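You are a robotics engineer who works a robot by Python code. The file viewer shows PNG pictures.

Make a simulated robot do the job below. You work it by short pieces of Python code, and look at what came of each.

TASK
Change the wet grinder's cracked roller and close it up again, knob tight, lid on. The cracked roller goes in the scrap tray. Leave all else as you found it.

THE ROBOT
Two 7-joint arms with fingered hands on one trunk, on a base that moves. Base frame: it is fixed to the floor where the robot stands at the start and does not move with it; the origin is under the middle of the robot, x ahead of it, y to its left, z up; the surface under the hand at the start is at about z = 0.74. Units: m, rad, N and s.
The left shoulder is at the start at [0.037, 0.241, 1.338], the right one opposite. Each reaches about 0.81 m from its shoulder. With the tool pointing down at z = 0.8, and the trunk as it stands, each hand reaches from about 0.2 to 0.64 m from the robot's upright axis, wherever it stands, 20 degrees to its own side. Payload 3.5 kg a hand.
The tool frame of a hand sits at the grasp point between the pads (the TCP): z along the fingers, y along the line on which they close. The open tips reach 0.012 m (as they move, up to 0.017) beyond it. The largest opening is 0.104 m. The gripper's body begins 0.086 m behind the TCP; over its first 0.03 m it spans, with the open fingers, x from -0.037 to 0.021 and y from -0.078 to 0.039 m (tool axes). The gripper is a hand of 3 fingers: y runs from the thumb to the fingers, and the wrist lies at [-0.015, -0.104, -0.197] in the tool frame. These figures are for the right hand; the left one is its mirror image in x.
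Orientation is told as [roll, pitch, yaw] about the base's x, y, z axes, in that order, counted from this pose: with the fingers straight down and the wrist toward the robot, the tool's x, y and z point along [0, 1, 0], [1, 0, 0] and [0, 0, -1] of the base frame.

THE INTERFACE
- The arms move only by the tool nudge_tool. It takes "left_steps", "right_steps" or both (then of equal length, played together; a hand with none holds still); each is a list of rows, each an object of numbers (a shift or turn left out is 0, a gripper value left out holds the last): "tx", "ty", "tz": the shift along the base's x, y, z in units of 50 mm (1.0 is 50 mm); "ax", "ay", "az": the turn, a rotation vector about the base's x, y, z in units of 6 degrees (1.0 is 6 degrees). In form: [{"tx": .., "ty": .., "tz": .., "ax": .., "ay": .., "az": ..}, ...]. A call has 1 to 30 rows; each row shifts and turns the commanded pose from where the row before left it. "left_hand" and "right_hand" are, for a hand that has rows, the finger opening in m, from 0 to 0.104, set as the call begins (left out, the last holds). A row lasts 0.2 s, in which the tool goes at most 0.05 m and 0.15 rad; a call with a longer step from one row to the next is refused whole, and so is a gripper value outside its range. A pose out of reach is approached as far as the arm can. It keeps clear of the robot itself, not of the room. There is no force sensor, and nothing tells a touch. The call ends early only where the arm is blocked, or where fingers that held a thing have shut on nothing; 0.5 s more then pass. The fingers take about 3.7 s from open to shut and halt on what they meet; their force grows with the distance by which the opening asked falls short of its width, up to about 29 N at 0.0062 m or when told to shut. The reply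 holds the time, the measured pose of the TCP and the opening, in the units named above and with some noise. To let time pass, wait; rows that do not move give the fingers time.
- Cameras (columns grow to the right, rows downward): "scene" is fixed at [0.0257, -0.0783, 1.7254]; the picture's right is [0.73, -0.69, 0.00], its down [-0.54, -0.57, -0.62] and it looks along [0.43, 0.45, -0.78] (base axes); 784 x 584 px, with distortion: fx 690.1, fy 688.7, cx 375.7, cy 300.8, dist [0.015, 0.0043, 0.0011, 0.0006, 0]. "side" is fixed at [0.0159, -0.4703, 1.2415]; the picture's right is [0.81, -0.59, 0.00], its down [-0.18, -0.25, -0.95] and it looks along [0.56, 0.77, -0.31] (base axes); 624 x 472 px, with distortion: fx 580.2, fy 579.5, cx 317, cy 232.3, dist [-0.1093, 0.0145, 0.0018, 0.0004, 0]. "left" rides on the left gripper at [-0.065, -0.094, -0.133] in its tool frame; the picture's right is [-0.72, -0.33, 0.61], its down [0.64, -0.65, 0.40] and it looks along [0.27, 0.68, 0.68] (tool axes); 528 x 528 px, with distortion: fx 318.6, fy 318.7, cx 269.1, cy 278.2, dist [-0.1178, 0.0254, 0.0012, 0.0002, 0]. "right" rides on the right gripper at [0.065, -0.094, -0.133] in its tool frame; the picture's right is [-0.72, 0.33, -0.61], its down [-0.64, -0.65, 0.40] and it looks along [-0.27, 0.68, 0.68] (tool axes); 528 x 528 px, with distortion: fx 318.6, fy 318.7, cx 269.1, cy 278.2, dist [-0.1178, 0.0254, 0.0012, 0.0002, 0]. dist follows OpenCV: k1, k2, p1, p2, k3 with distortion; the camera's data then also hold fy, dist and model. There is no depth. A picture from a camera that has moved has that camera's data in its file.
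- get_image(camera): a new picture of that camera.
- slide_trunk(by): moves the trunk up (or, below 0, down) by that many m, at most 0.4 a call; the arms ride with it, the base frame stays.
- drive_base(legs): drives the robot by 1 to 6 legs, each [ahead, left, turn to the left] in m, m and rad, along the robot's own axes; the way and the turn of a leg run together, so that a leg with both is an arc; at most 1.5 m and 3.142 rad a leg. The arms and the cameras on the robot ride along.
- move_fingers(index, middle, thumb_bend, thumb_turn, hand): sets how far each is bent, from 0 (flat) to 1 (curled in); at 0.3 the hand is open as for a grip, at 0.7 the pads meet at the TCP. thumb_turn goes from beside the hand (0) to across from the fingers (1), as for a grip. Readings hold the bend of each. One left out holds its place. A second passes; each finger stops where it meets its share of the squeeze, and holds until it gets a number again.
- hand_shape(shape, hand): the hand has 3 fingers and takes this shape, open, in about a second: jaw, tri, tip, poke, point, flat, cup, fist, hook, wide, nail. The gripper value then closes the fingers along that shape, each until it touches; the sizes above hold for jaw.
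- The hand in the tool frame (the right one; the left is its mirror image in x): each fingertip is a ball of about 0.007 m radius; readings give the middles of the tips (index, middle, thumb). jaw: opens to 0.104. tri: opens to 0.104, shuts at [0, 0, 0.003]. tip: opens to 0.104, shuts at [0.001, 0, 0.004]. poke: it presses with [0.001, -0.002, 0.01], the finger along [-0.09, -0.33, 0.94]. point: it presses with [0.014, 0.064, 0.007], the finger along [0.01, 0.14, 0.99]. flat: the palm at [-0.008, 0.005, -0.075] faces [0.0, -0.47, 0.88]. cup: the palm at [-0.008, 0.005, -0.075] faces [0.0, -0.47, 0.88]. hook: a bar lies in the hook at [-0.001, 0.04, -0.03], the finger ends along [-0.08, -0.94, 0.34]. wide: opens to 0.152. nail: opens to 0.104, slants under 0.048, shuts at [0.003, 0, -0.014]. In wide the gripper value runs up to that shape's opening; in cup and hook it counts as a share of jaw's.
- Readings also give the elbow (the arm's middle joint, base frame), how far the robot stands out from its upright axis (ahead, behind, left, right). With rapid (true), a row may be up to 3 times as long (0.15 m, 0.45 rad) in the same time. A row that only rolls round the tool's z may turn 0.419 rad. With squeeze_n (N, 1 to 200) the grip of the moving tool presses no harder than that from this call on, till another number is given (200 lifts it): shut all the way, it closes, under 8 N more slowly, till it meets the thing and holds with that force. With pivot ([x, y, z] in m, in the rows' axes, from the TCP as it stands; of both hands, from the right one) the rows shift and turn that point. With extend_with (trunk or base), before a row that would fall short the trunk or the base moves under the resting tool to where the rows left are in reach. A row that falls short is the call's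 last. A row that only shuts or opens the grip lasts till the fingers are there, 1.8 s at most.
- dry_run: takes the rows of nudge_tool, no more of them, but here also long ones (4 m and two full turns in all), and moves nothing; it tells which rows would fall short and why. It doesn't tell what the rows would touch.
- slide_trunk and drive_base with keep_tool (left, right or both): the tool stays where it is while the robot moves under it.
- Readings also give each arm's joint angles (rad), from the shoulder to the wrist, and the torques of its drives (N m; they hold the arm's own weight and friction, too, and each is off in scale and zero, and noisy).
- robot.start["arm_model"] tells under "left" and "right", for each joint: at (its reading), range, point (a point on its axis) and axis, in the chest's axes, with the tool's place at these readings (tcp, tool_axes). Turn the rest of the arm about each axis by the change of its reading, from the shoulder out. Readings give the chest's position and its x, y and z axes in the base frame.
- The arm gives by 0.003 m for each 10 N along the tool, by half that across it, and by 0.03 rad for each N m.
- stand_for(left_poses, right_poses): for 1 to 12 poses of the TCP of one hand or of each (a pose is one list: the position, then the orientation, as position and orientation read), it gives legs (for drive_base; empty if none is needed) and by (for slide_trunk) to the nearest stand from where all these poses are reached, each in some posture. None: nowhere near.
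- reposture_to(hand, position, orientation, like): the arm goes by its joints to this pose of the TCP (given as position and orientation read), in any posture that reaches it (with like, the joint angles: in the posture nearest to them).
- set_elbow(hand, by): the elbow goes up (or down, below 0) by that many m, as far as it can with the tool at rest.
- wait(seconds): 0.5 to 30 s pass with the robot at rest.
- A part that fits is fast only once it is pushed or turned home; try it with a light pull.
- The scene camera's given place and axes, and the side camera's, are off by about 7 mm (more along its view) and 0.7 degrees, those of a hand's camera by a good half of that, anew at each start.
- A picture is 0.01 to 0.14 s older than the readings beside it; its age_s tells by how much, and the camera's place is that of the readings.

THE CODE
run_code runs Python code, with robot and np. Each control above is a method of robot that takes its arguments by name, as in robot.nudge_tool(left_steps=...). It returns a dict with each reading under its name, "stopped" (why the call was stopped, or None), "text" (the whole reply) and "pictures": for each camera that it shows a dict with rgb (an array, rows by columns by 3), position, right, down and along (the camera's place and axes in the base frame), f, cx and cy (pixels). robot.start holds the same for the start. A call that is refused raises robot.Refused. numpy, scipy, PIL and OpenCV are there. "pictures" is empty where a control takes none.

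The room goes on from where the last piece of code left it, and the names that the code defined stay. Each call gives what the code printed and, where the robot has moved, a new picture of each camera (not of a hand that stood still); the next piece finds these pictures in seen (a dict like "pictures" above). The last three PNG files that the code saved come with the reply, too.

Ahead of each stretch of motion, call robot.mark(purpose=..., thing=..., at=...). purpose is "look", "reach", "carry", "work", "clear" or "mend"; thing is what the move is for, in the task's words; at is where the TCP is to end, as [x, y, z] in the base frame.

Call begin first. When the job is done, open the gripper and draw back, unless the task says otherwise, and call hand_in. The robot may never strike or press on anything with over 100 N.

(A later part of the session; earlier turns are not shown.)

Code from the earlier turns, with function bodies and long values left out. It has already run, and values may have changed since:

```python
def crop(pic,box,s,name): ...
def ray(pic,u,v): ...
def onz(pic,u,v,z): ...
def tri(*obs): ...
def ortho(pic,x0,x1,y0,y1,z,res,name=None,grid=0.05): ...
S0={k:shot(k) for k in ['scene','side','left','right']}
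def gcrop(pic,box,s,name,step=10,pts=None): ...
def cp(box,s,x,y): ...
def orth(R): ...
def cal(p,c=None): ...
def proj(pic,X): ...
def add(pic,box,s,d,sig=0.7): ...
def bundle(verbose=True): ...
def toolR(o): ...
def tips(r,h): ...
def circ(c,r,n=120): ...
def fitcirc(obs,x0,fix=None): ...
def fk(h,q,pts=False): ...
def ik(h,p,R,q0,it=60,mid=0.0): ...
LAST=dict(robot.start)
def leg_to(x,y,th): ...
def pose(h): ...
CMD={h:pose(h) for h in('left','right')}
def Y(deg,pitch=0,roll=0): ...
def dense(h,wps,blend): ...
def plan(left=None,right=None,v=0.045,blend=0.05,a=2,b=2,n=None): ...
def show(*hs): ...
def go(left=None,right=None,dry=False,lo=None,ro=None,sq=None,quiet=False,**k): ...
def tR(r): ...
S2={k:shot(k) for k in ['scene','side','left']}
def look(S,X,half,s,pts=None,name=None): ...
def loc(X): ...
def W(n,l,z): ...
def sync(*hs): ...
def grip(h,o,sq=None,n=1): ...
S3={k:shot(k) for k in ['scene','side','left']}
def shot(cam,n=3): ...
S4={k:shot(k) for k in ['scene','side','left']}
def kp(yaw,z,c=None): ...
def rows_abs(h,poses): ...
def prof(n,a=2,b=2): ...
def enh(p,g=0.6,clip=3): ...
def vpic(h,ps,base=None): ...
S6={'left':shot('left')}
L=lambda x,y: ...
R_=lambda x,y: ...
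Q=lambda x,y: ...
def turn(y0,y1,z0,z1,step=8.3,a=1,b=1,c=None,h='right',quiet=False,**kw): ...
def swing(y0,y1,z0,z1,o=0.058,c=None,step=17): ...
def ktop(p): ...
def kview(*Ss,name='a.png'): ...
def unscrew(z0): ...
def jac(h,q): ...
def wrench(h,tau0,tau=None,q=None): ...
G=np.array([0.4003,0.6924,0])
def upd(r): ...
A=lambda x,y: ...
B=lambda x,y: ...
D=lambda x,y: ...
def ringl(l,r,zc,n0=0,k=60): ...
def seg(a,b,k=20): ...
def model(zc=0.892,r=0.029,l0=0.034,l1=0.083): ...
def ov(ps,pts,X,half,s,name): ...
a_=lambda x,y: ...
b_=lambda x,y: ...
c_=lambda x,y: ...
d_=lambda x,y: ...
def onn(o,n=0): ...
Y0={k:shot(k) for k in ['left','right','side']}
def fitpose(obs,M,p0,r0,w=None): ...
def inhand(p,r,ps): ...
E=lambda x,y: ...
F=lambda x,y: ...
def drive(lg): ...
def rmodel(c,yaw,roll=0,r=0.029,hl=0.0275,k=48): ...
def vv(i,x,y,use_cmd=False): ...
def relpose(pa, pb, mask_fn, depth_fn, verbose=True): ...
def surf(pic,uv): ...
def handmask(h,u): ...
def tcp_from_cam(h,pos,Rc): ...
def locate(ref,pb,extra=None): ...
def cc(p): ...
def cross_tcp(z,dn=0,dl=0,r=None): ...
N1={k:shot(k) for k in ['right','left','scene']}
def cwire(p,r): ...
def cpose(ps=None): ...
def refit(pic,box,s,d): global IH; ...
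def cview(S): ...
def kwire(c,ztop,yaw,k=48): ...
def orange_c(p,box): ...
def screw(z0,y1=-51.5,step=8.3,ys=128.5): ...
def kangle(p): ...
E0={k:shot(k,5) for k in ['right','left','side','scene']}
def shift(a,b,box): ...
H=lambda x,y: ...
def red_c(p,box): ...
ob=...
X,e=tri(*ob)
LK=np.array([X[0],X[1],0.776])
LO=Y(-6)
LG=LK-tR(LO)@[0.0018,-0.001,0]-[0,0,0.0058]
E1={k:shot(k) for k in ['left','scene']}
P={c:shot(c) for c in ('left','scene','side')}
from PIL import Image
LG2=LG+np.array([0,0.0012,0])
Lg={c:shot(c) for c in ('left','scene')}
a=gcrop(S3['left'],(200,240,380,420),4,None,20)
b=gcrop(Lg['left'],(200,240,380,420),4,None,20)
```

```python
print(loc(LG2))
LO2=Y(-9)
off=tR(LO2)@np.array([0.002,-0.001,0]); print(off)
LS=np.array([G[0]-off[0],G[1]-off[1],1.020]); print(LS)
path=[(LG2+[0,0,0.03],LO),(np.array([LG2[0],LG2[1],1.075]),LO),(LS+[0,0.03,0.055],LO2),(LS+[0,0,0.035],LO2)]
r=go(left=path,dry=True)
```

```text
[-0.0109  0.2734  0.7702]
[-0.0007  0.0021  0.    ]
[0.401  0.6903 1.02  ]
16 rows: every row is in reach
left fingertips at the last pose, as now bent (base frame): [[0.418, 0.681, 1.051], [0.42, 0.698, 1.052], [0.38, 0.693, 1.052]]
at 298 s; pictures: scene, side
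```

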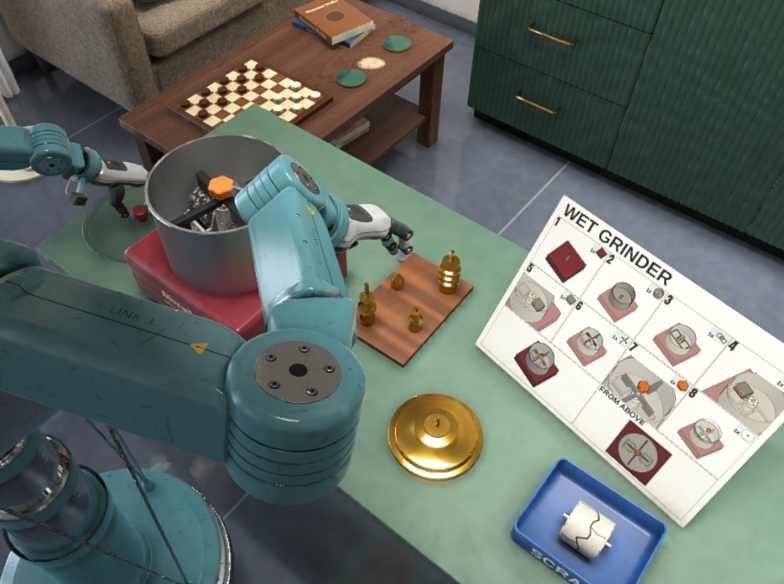

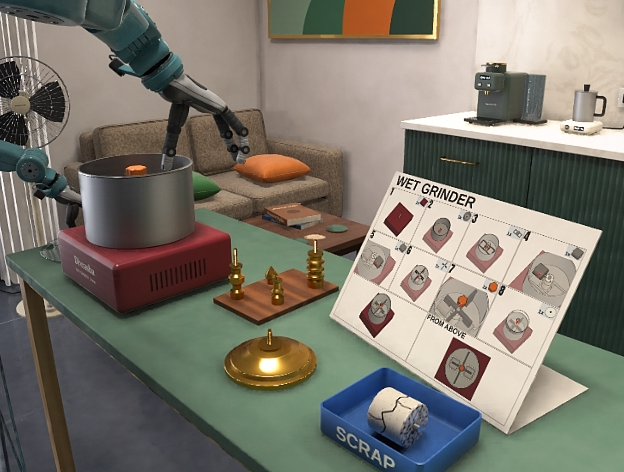

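```python
robot.mark(purpose='carry',thing='lid',at=[float(x) for x in LS])
path=[(np.array([LG2[0],LG2[1],1.08]),LO),(LS+[0,0.03,0.058],LO2),(LS+[0,0,0.035],LO2)]
r=go(left=path,v=0.038,a=3,b=3)
Lh={c:shot(c) for c in ('left','scene','side')}
a=gcrop(S4['left'],(0,0,528,528),1.5,None,50); b=gcrop(Lh['left'],(0,0,528,528),1.5,None,50)
Image.fromarray(np.hstack([a,b])).save('/tmp/cmp.png')
look({k:Lh[k] for k in('scene','side')},[G[0],G[1],1.01],0.15,800,name='/tmp/l.png');
```

```text
t 302.5 chest [-0.0569, 0.6327, 1.3375]
left [0.4024 0.6885 1.0541] [ 0.3  0.1 -8.5] err mm [ 1.4 -1.8 -0.9] deg [0.4 0.1 0.5] open 0.0225 
   q [0.895, 0.178, -1.0, 1.77, 0.375, -1.59, 0.801] 
   tau [11.46, -1.71, 4.77, 3.41, -0.62, 0.81, -0.21] 
   tips [[-0.0051, 0.0162, 0.0035], [0.0113, 0.0167, 0.004], [-0.0004, -0.0213, 0.0031]] elbow [0.1567, 0.9389, 1.1474]
scene box (122, 78, 314, 270) scale 4.166666666666667
side box (60, 84, 208, 232) scale 5.405405405405405
at 303 s; pictures: scene, left, side, cmp.png, l.png
```

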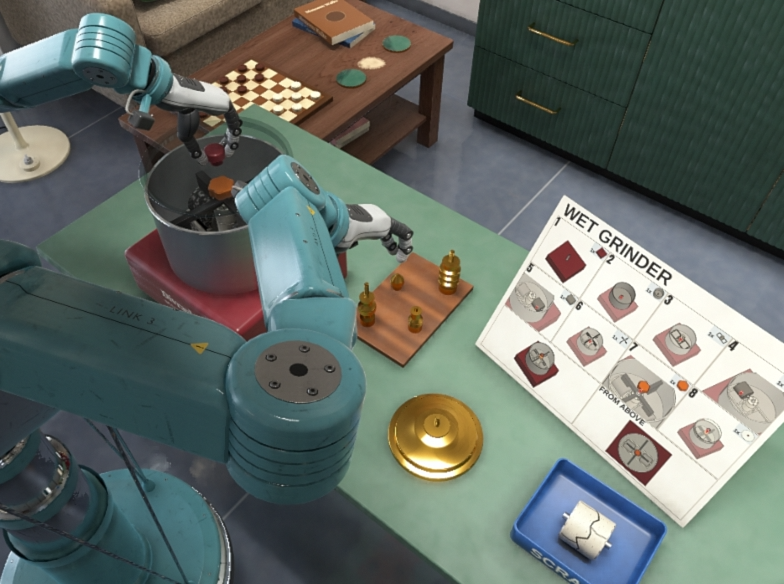

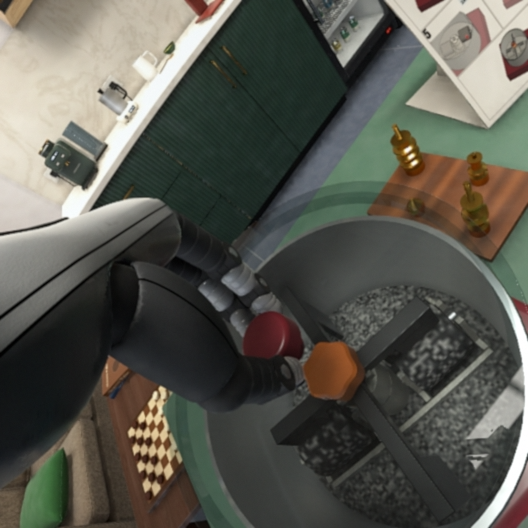

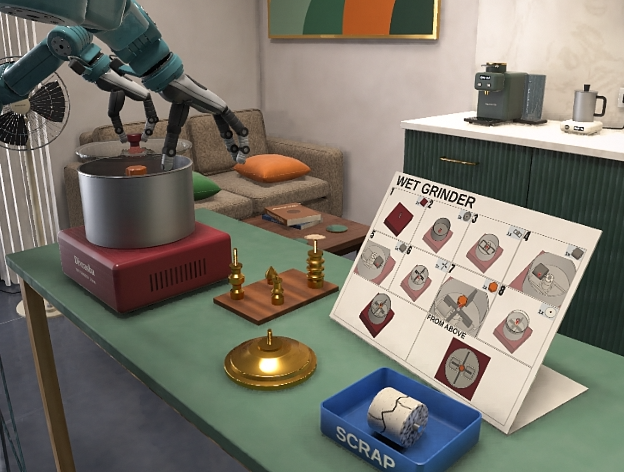

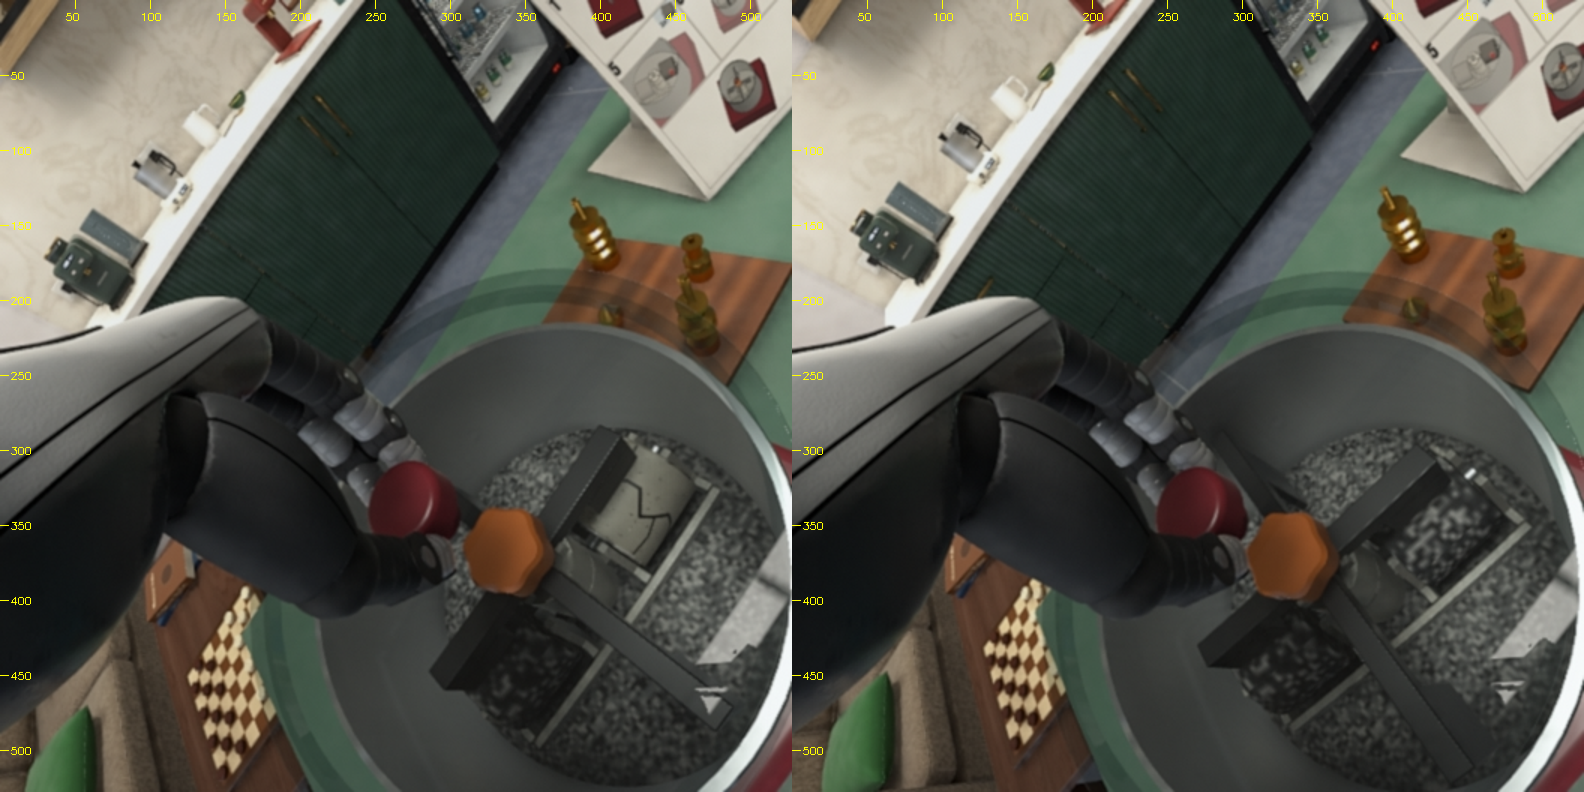

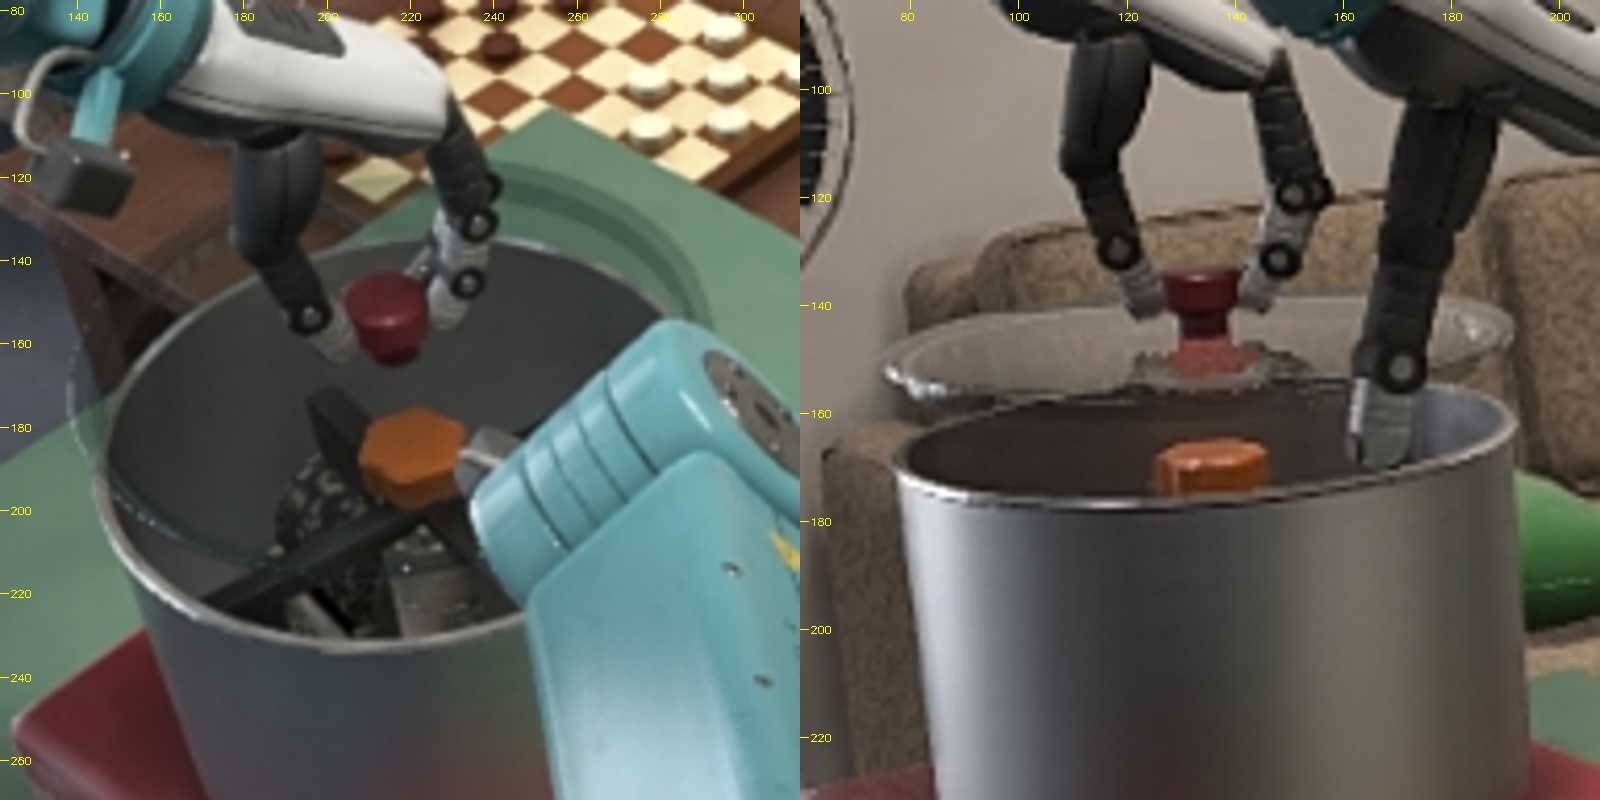

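```python
print({k:list(S.keys()) for k,S in dict(S2=S2,S3=S3,S4=S4).items()})
kz=1.0258+0.035
pts=np.vstack([circ(np.array([G[0],G[1],kz-0.001]),0.015,16),circ(np.array([G[0],G[1],0.997]),0.116,60)])
a=look({k:Lh[k] for k in('scene','side')},[G[0],G[1],1.03],0.05,700,pts=pts)
b=look({k:S4[k] for k in('scene','side')},[G[0],G[1],1.03],0.05,700,pts=pts)
Image.fromarray(np.vstack([a,b])).save('/tmp/l.png')
c=cc(Lh['left'])
pts=np.vstack([circ(np.array([G[0],G[1],kz-0.001]),0.015,16),circ(np.array([G[0],G[1],0.997]),0.116,90),circ(np.array([G[0],G[1],0.997+0.035+0.002]),0.117,90)])
gcrop(Lh['left'],(150,160,528,528),3.5,'/tmp/m.png',50,pts=proj(c,pts));
```

```text
{'S2': ['scene', 'side', 'left', 'right'], 'S3': ['scene', 'side', 'left'], 'S4': ['scene', 'side', 'left']}
scene box (183, 132, 247, 196) scale 10.9375
side box (108, 123, 158, 173) scale 14.0
scene box (183, 132, 247, 196) scale 10.9375
side box (108, 123, 158, 173) scale 14.0
at 303 s; pictures: l.png, m.png
```

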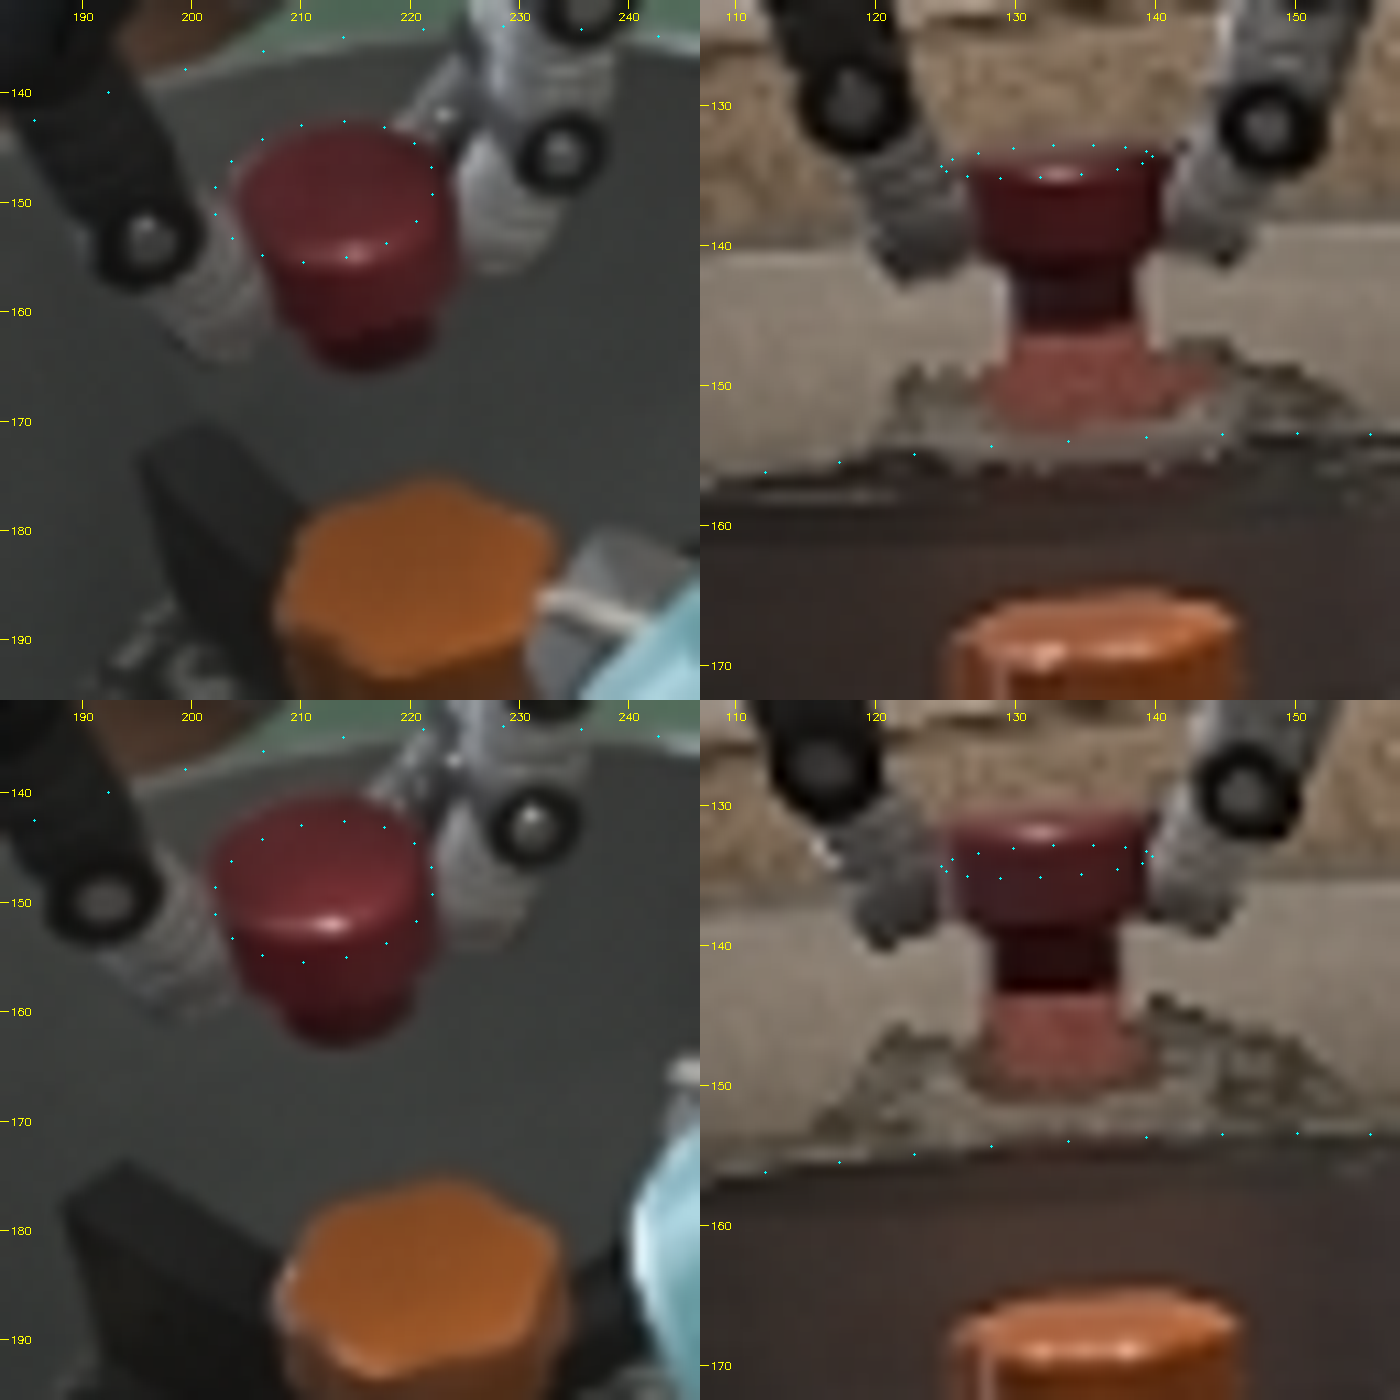

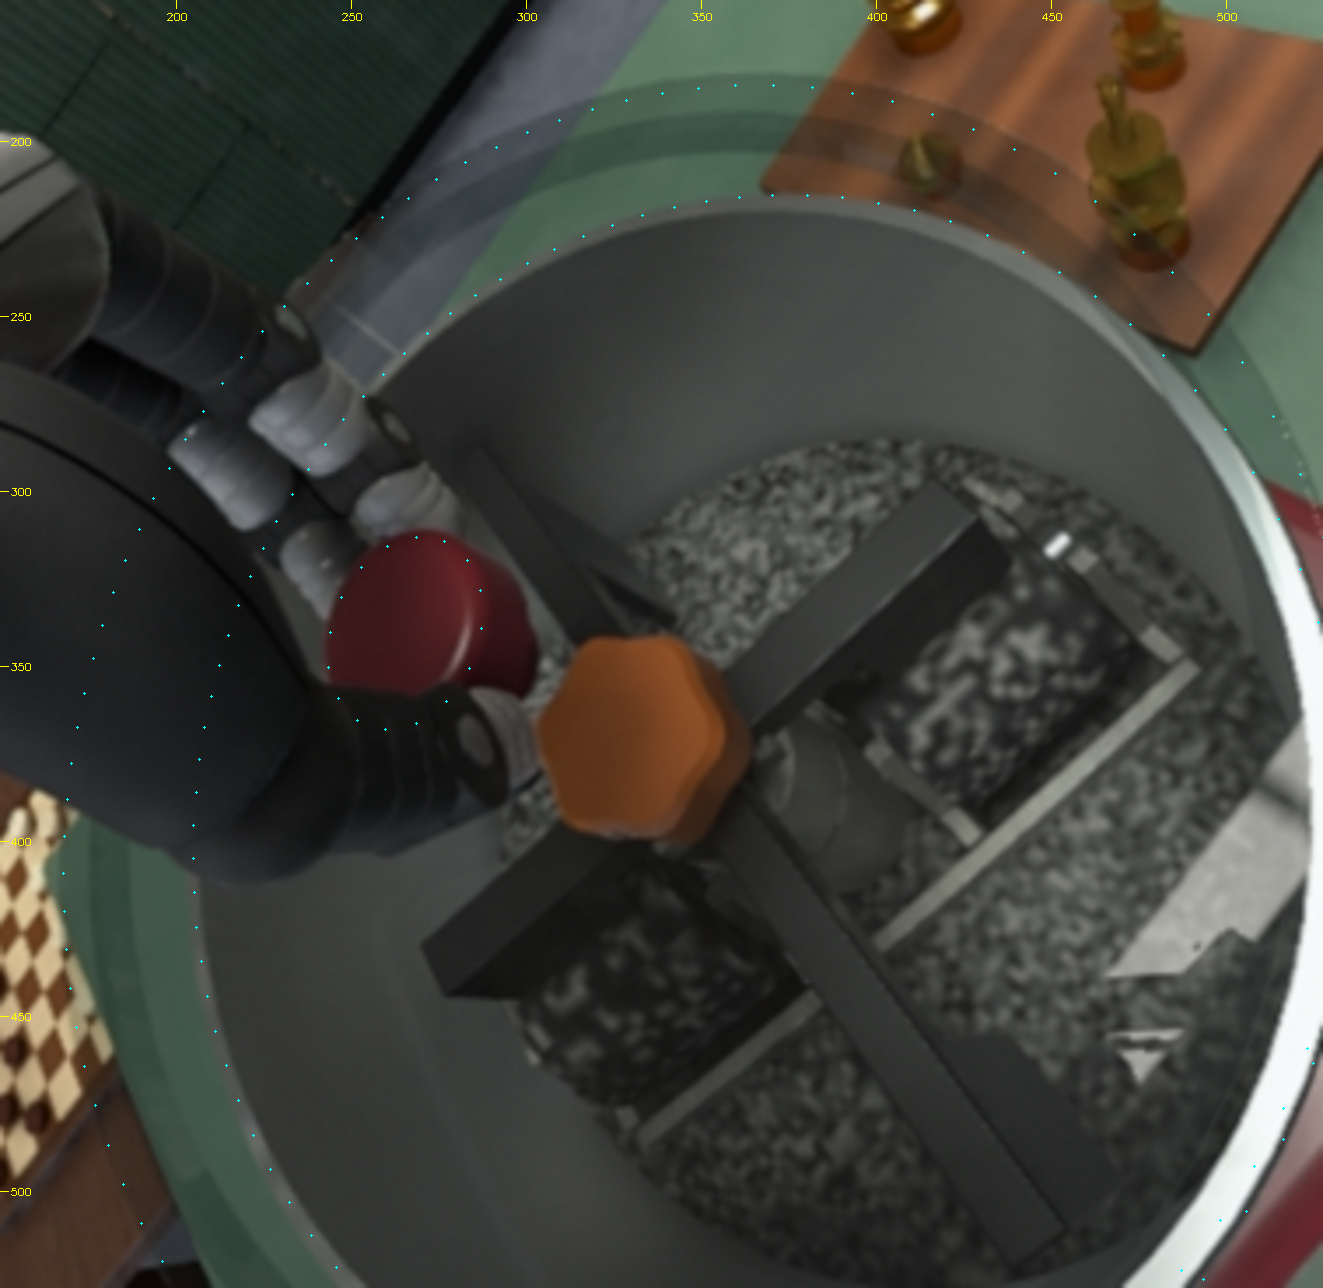

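```python
LS2=LS+np.array([-0.0009,0.0011,0])
r=go(left=[(LS2+[0,0,0.018],LO2),(LS2+[0,0,0.001],LO2)],v=0.010)
tau0=np.array(LAST['left_joint torques'])
Ld={c:shot(c) for c in ('left','scene','side')}
pts=np.vstack([circ(np.array([G[0],G[1],1.0248]),0.015,16)])
a=look({k:Ld[k] for k in('scene','side')},[G[0],G[1],1.01],0.05,700,pts=pts)
b=look({k:S2[k] for k in('scene','side')},[G[0],G[1],1.01],0.05,700,pts=pts)
Image.fromarray(np.vstack([a,b])).save('/tmp/l.png')
a=gcrop(S3['left'],(150,150,528,528),2.2,None,50); b=gcrop(Ld['left'],(150,150,528,528),2.2,None,50)
Image.fromarray(np.hstack([a,b])).save('/tmp/cmp.png')
a=gcrop(S0['side'],(65,135,205,195),10,None,10); b=gcrop(Ld['side'],(65,135,205,195),10,None,10)
Image.fromarray(np.vstack([a,b])).save('/tmp/m.png')
```

```text
t 304.2 chest [-0.057, 0.6327, 1.3375]
left [0.3999 0.6908 1.0224] [ 0.3  0.1 -8.6] err mm [-0.2 -0.6  1.4] deg [0.4 0.1 0.4] open 0.0224 
   q [0.836, 0.197, -1.028, 1.744, 0.33, -1.51, 0.805] 
   tau [10.87, -1.17, 4.56, 3.74, -0.65, 0.72, -0.18] 
   tips [[-0.0058, 0.017, 0.0044], [0.0113, 0.0167, 0.004], [-0.0004, -0.0213, 0.0031]] elbow [0.1441, 0.9403, 1.1342]
scene box (186, 142, 250, 206) scale 10.9375
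side box (109, 133, 159, 183) scale 14.0
scene box (186, 142, 250, 206) scale 10.9375
side box (109, 133, 159, 183) scale 14.0
at 305 s; pictures: scene, left, side, l.png, cmp.png, m.png
```

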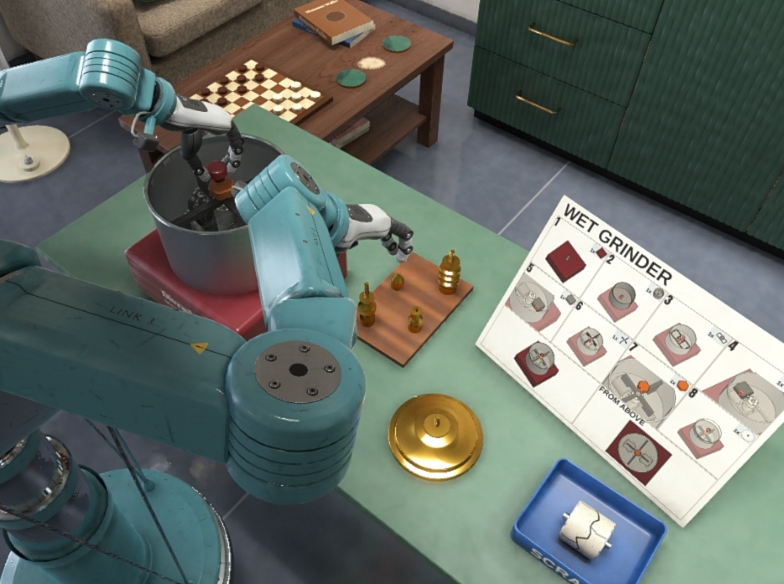

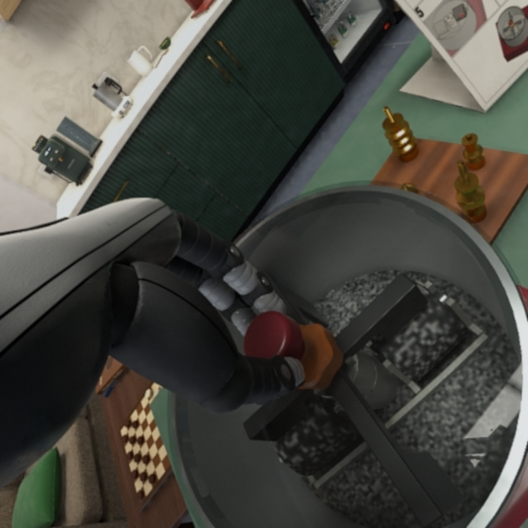

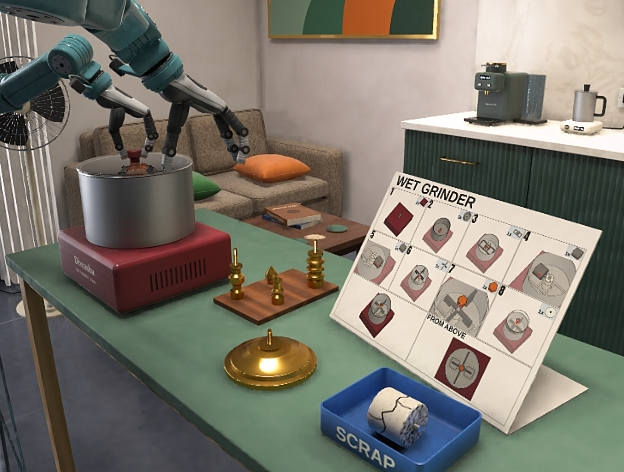

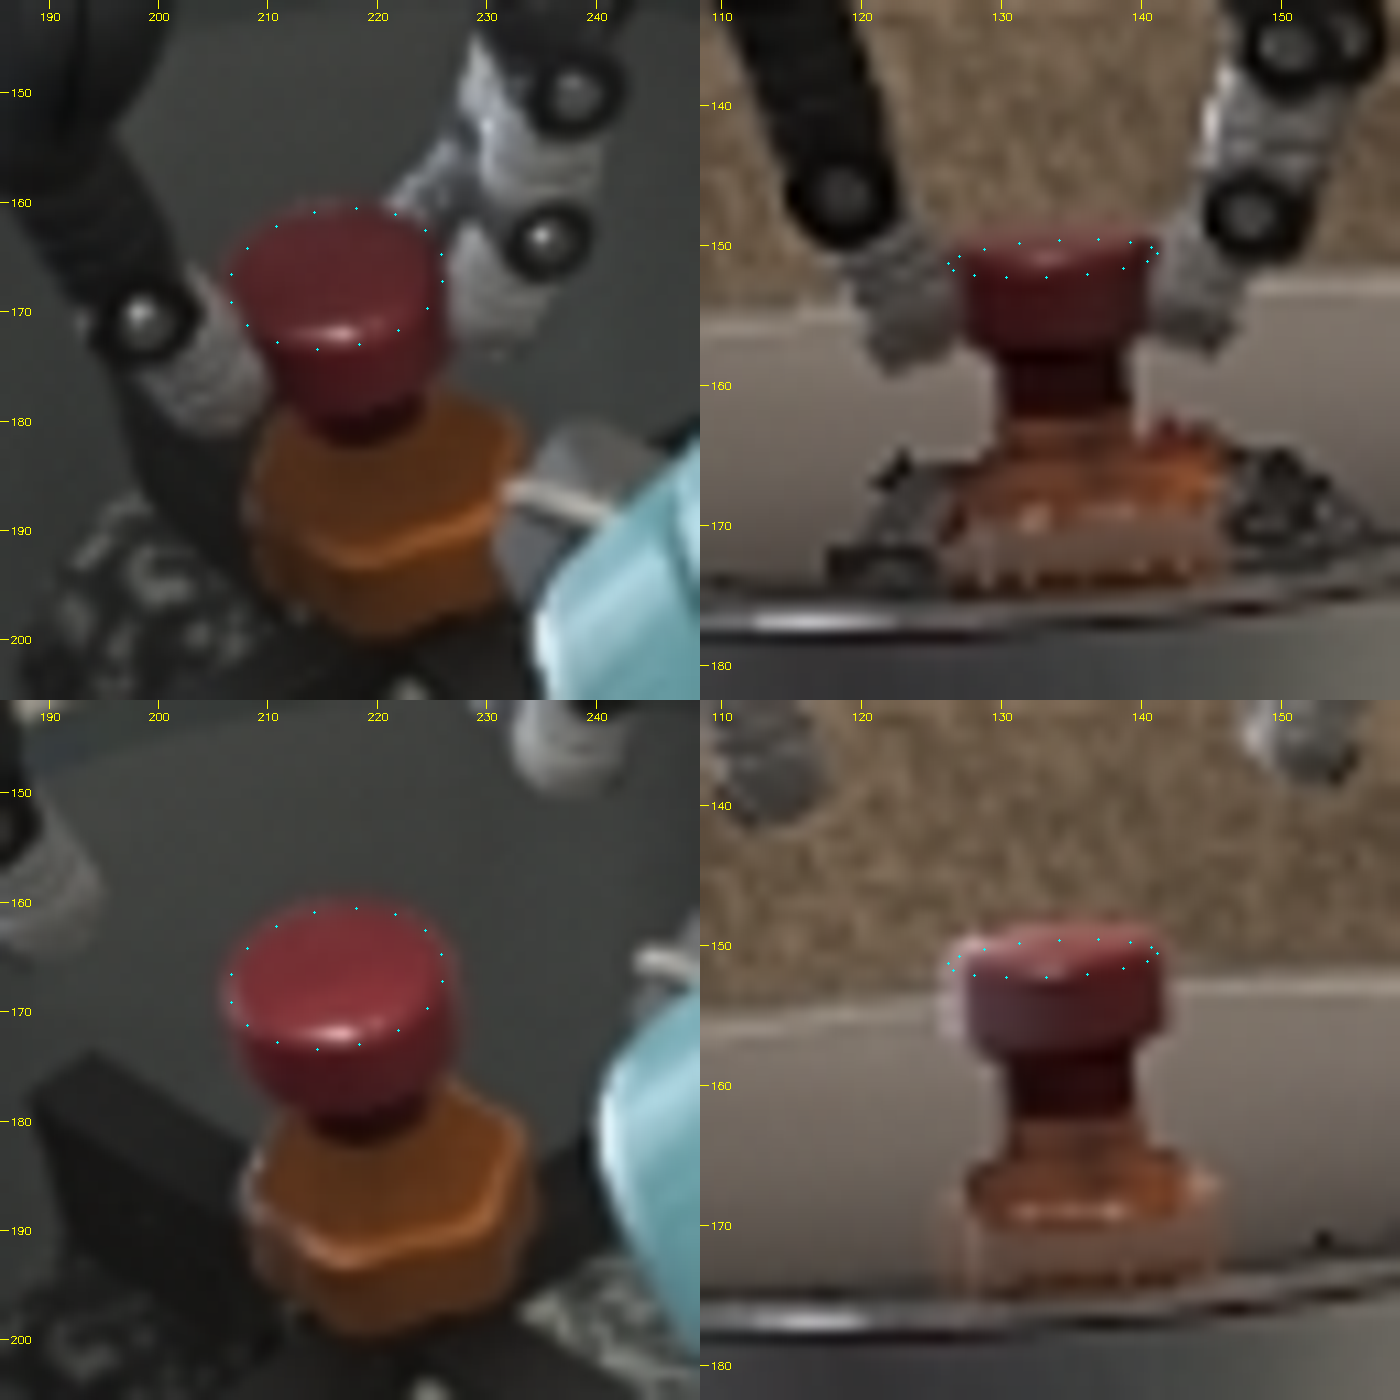

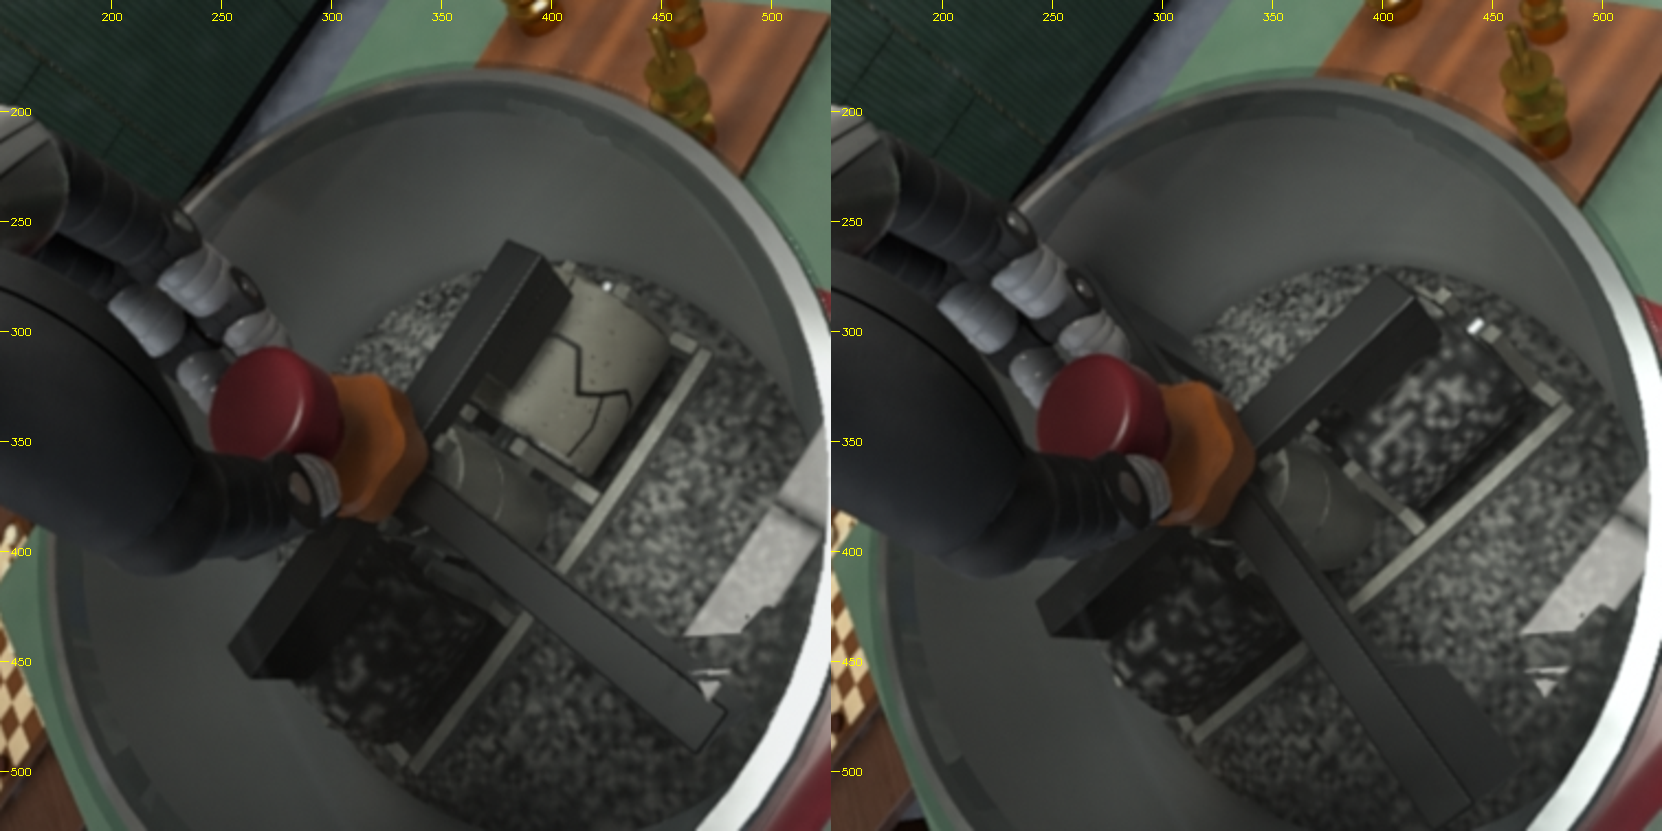

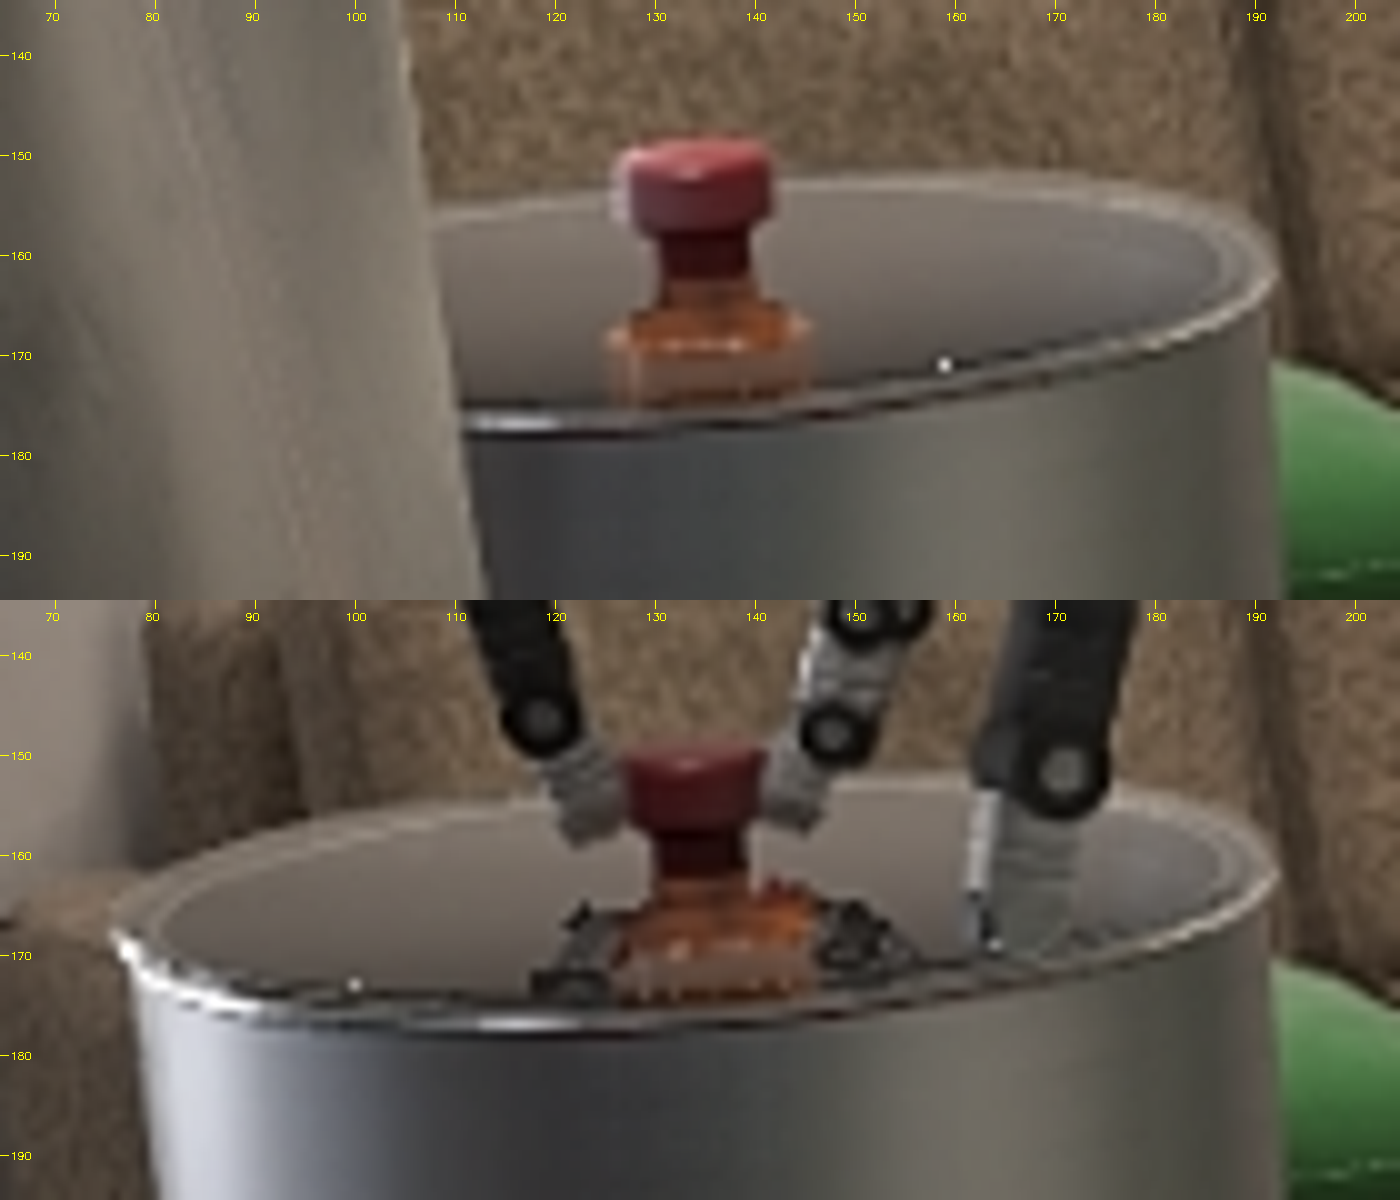

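```python
tgt=LS2+[0,0,-0.002]
robot.mark(purpose='work',thing='lid',at=[float(x) for x in tgt])
r=go(left=[(tgt,LO2)])
print(wrench('left',tau0))
Lp={c:shot(c) for c in ('left','scene','side')}
print(shift(Ld['side'],Lp['side'],(127,146,141,163)), shift(Ld['side'],Lp['side'],(72,160,95,180)), shift(Ld['side'],Lp['side'],(175,148,196,172)))
```

```text
t 304.9 chest [-0.0572, 0.6326, 1.3375]
left [0.4003 0.6905 1.0204] [ 0.3 -0.1 -8.7] err mm [ 0.2 -0.9  2.4] deg [ 0.3 -0.1  0.3] open 0.0216 
   q [0.834, 0.197, -1.028, 1.742, 0.326, -1.506, 0.805] 
   tau [9.57, -0.79, 3.94, 2.82, -0.5, 0.67, -0.19] 
   tips [[-0.0074, 0.0176, 0.0036], [0.0113, 0.0167, 0.004], [-0.0004, -0.0213, 0.0031]] elbow [0.1438, 0.9349, 1.1341]
[ 1.19 -0.52 -3.49 -0.02  0.02 -0.03]
[0.04 0.23] [0.05 0.06] [-0.02 -0.  ]
at 305 s; pictures: scene, side
```

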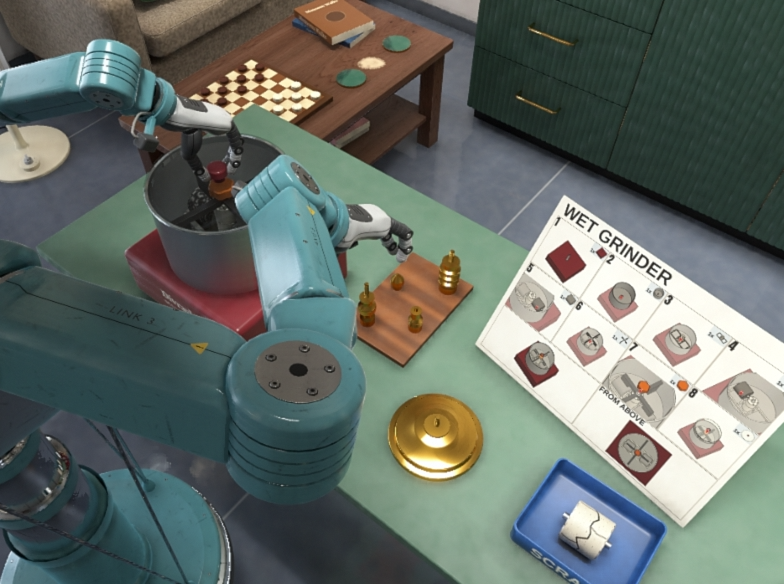

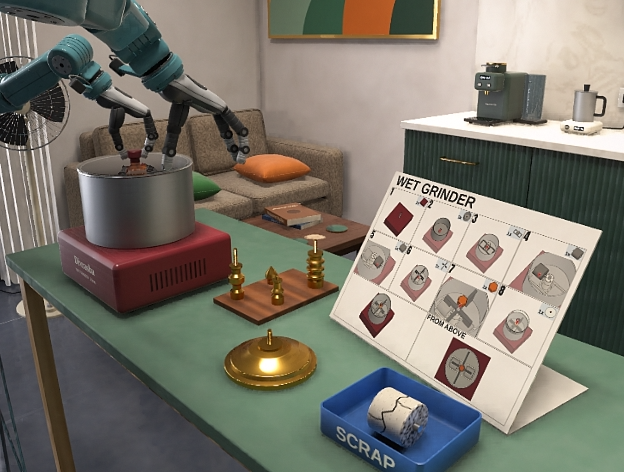

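```python
end=np.array([0.33,0.90,1.11])
robot.mark(purpose='clear',thing='lid',at=[float(x) for x in end])
grip('left',0.06,200)
sync('left')
p=CMD['left'][0]
r=go(left=[(np.array([p[0],p[1],1.09]),LO2),(end,Y(0))],blend=0.03)
Lf={c:shot(c) for c in ('left','scene','side')}
a=gcrop(S2['side'],(65,135,205,195),10,None,10); b=gcrop(Lf['side'],(65,135,205,195),10,None,10)
Image.fromarray(np.vstack([a,b])).save('/tmp/m.png')
print('lid knob side',shift(S0['side'],Lf['side'],(122,144,146,163)),'scene',shift(S0['scene'],Lf['scene'],(203,157,230,176)))
Image.fromarray(np.hstack([S0['scene']['rgb'],Lf['scene']['rgb']])).save('/tmp/l.png')
Image.fromarray(np.hstack([S0['side']['rgb'],Lf['side']['rgb']])).resize((1872,708),Image.BICUBIC).save('/tmp/cmp.png')
```

```text
t 306.5
left [0.4009 0.6909 1.019 ] [ 0.3 -0.1 -8.6] err mm [ 0.8 -0.5  1. ] deg [ 0.3 -0.1  0.4] open 0.0601 
   q [0.833, 0.197, -1.03, 1.738, 0.326, -1.503, 0.805] 
   tau [10.62, -1.31, 4.21, 3.41, -0.46, 0.59, -0.18] 
   tips [[-0.0062, 0.0374, 0.0039], [0.0113, 0.0367, 0.0033], [-0.0005, -0.0378, 0.0029]] elbow [0.1438, 0.9349, 1.1341]
sync left [0.4001 0.6913 1.0178] [ 0.  -0.  -0.2]
t 308.8 chest [-0.057, 0.6325, 1.3376]
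left [0.3301 0.8999 1.1092] [0.3 0.1 0.2] err mm [ 0.1 -0.1 -0.8] deg [0.3 0.1 0.2] open 0.0603 
   q [0.7, 0.768, -0.585, 2.264, 0.688, -1.682, 0.757] 
   tau [8.62, 3.25, 4.12, 1.62, -0.53, 0.52, -0.16] 
   tips [[-0.0062, 0.0374, 0.0039], [0.0113, 0.0367, 0.0033], [-0.0005, -0.0378, 0.0029]] elbow [0.0566, 1.0921, 1.1719]
lid knob side [-0.32  0.06] scene [-0.28  0.39]
at 309 s; pictures: scene, left, side, m.png, l.png, cmp.png
```

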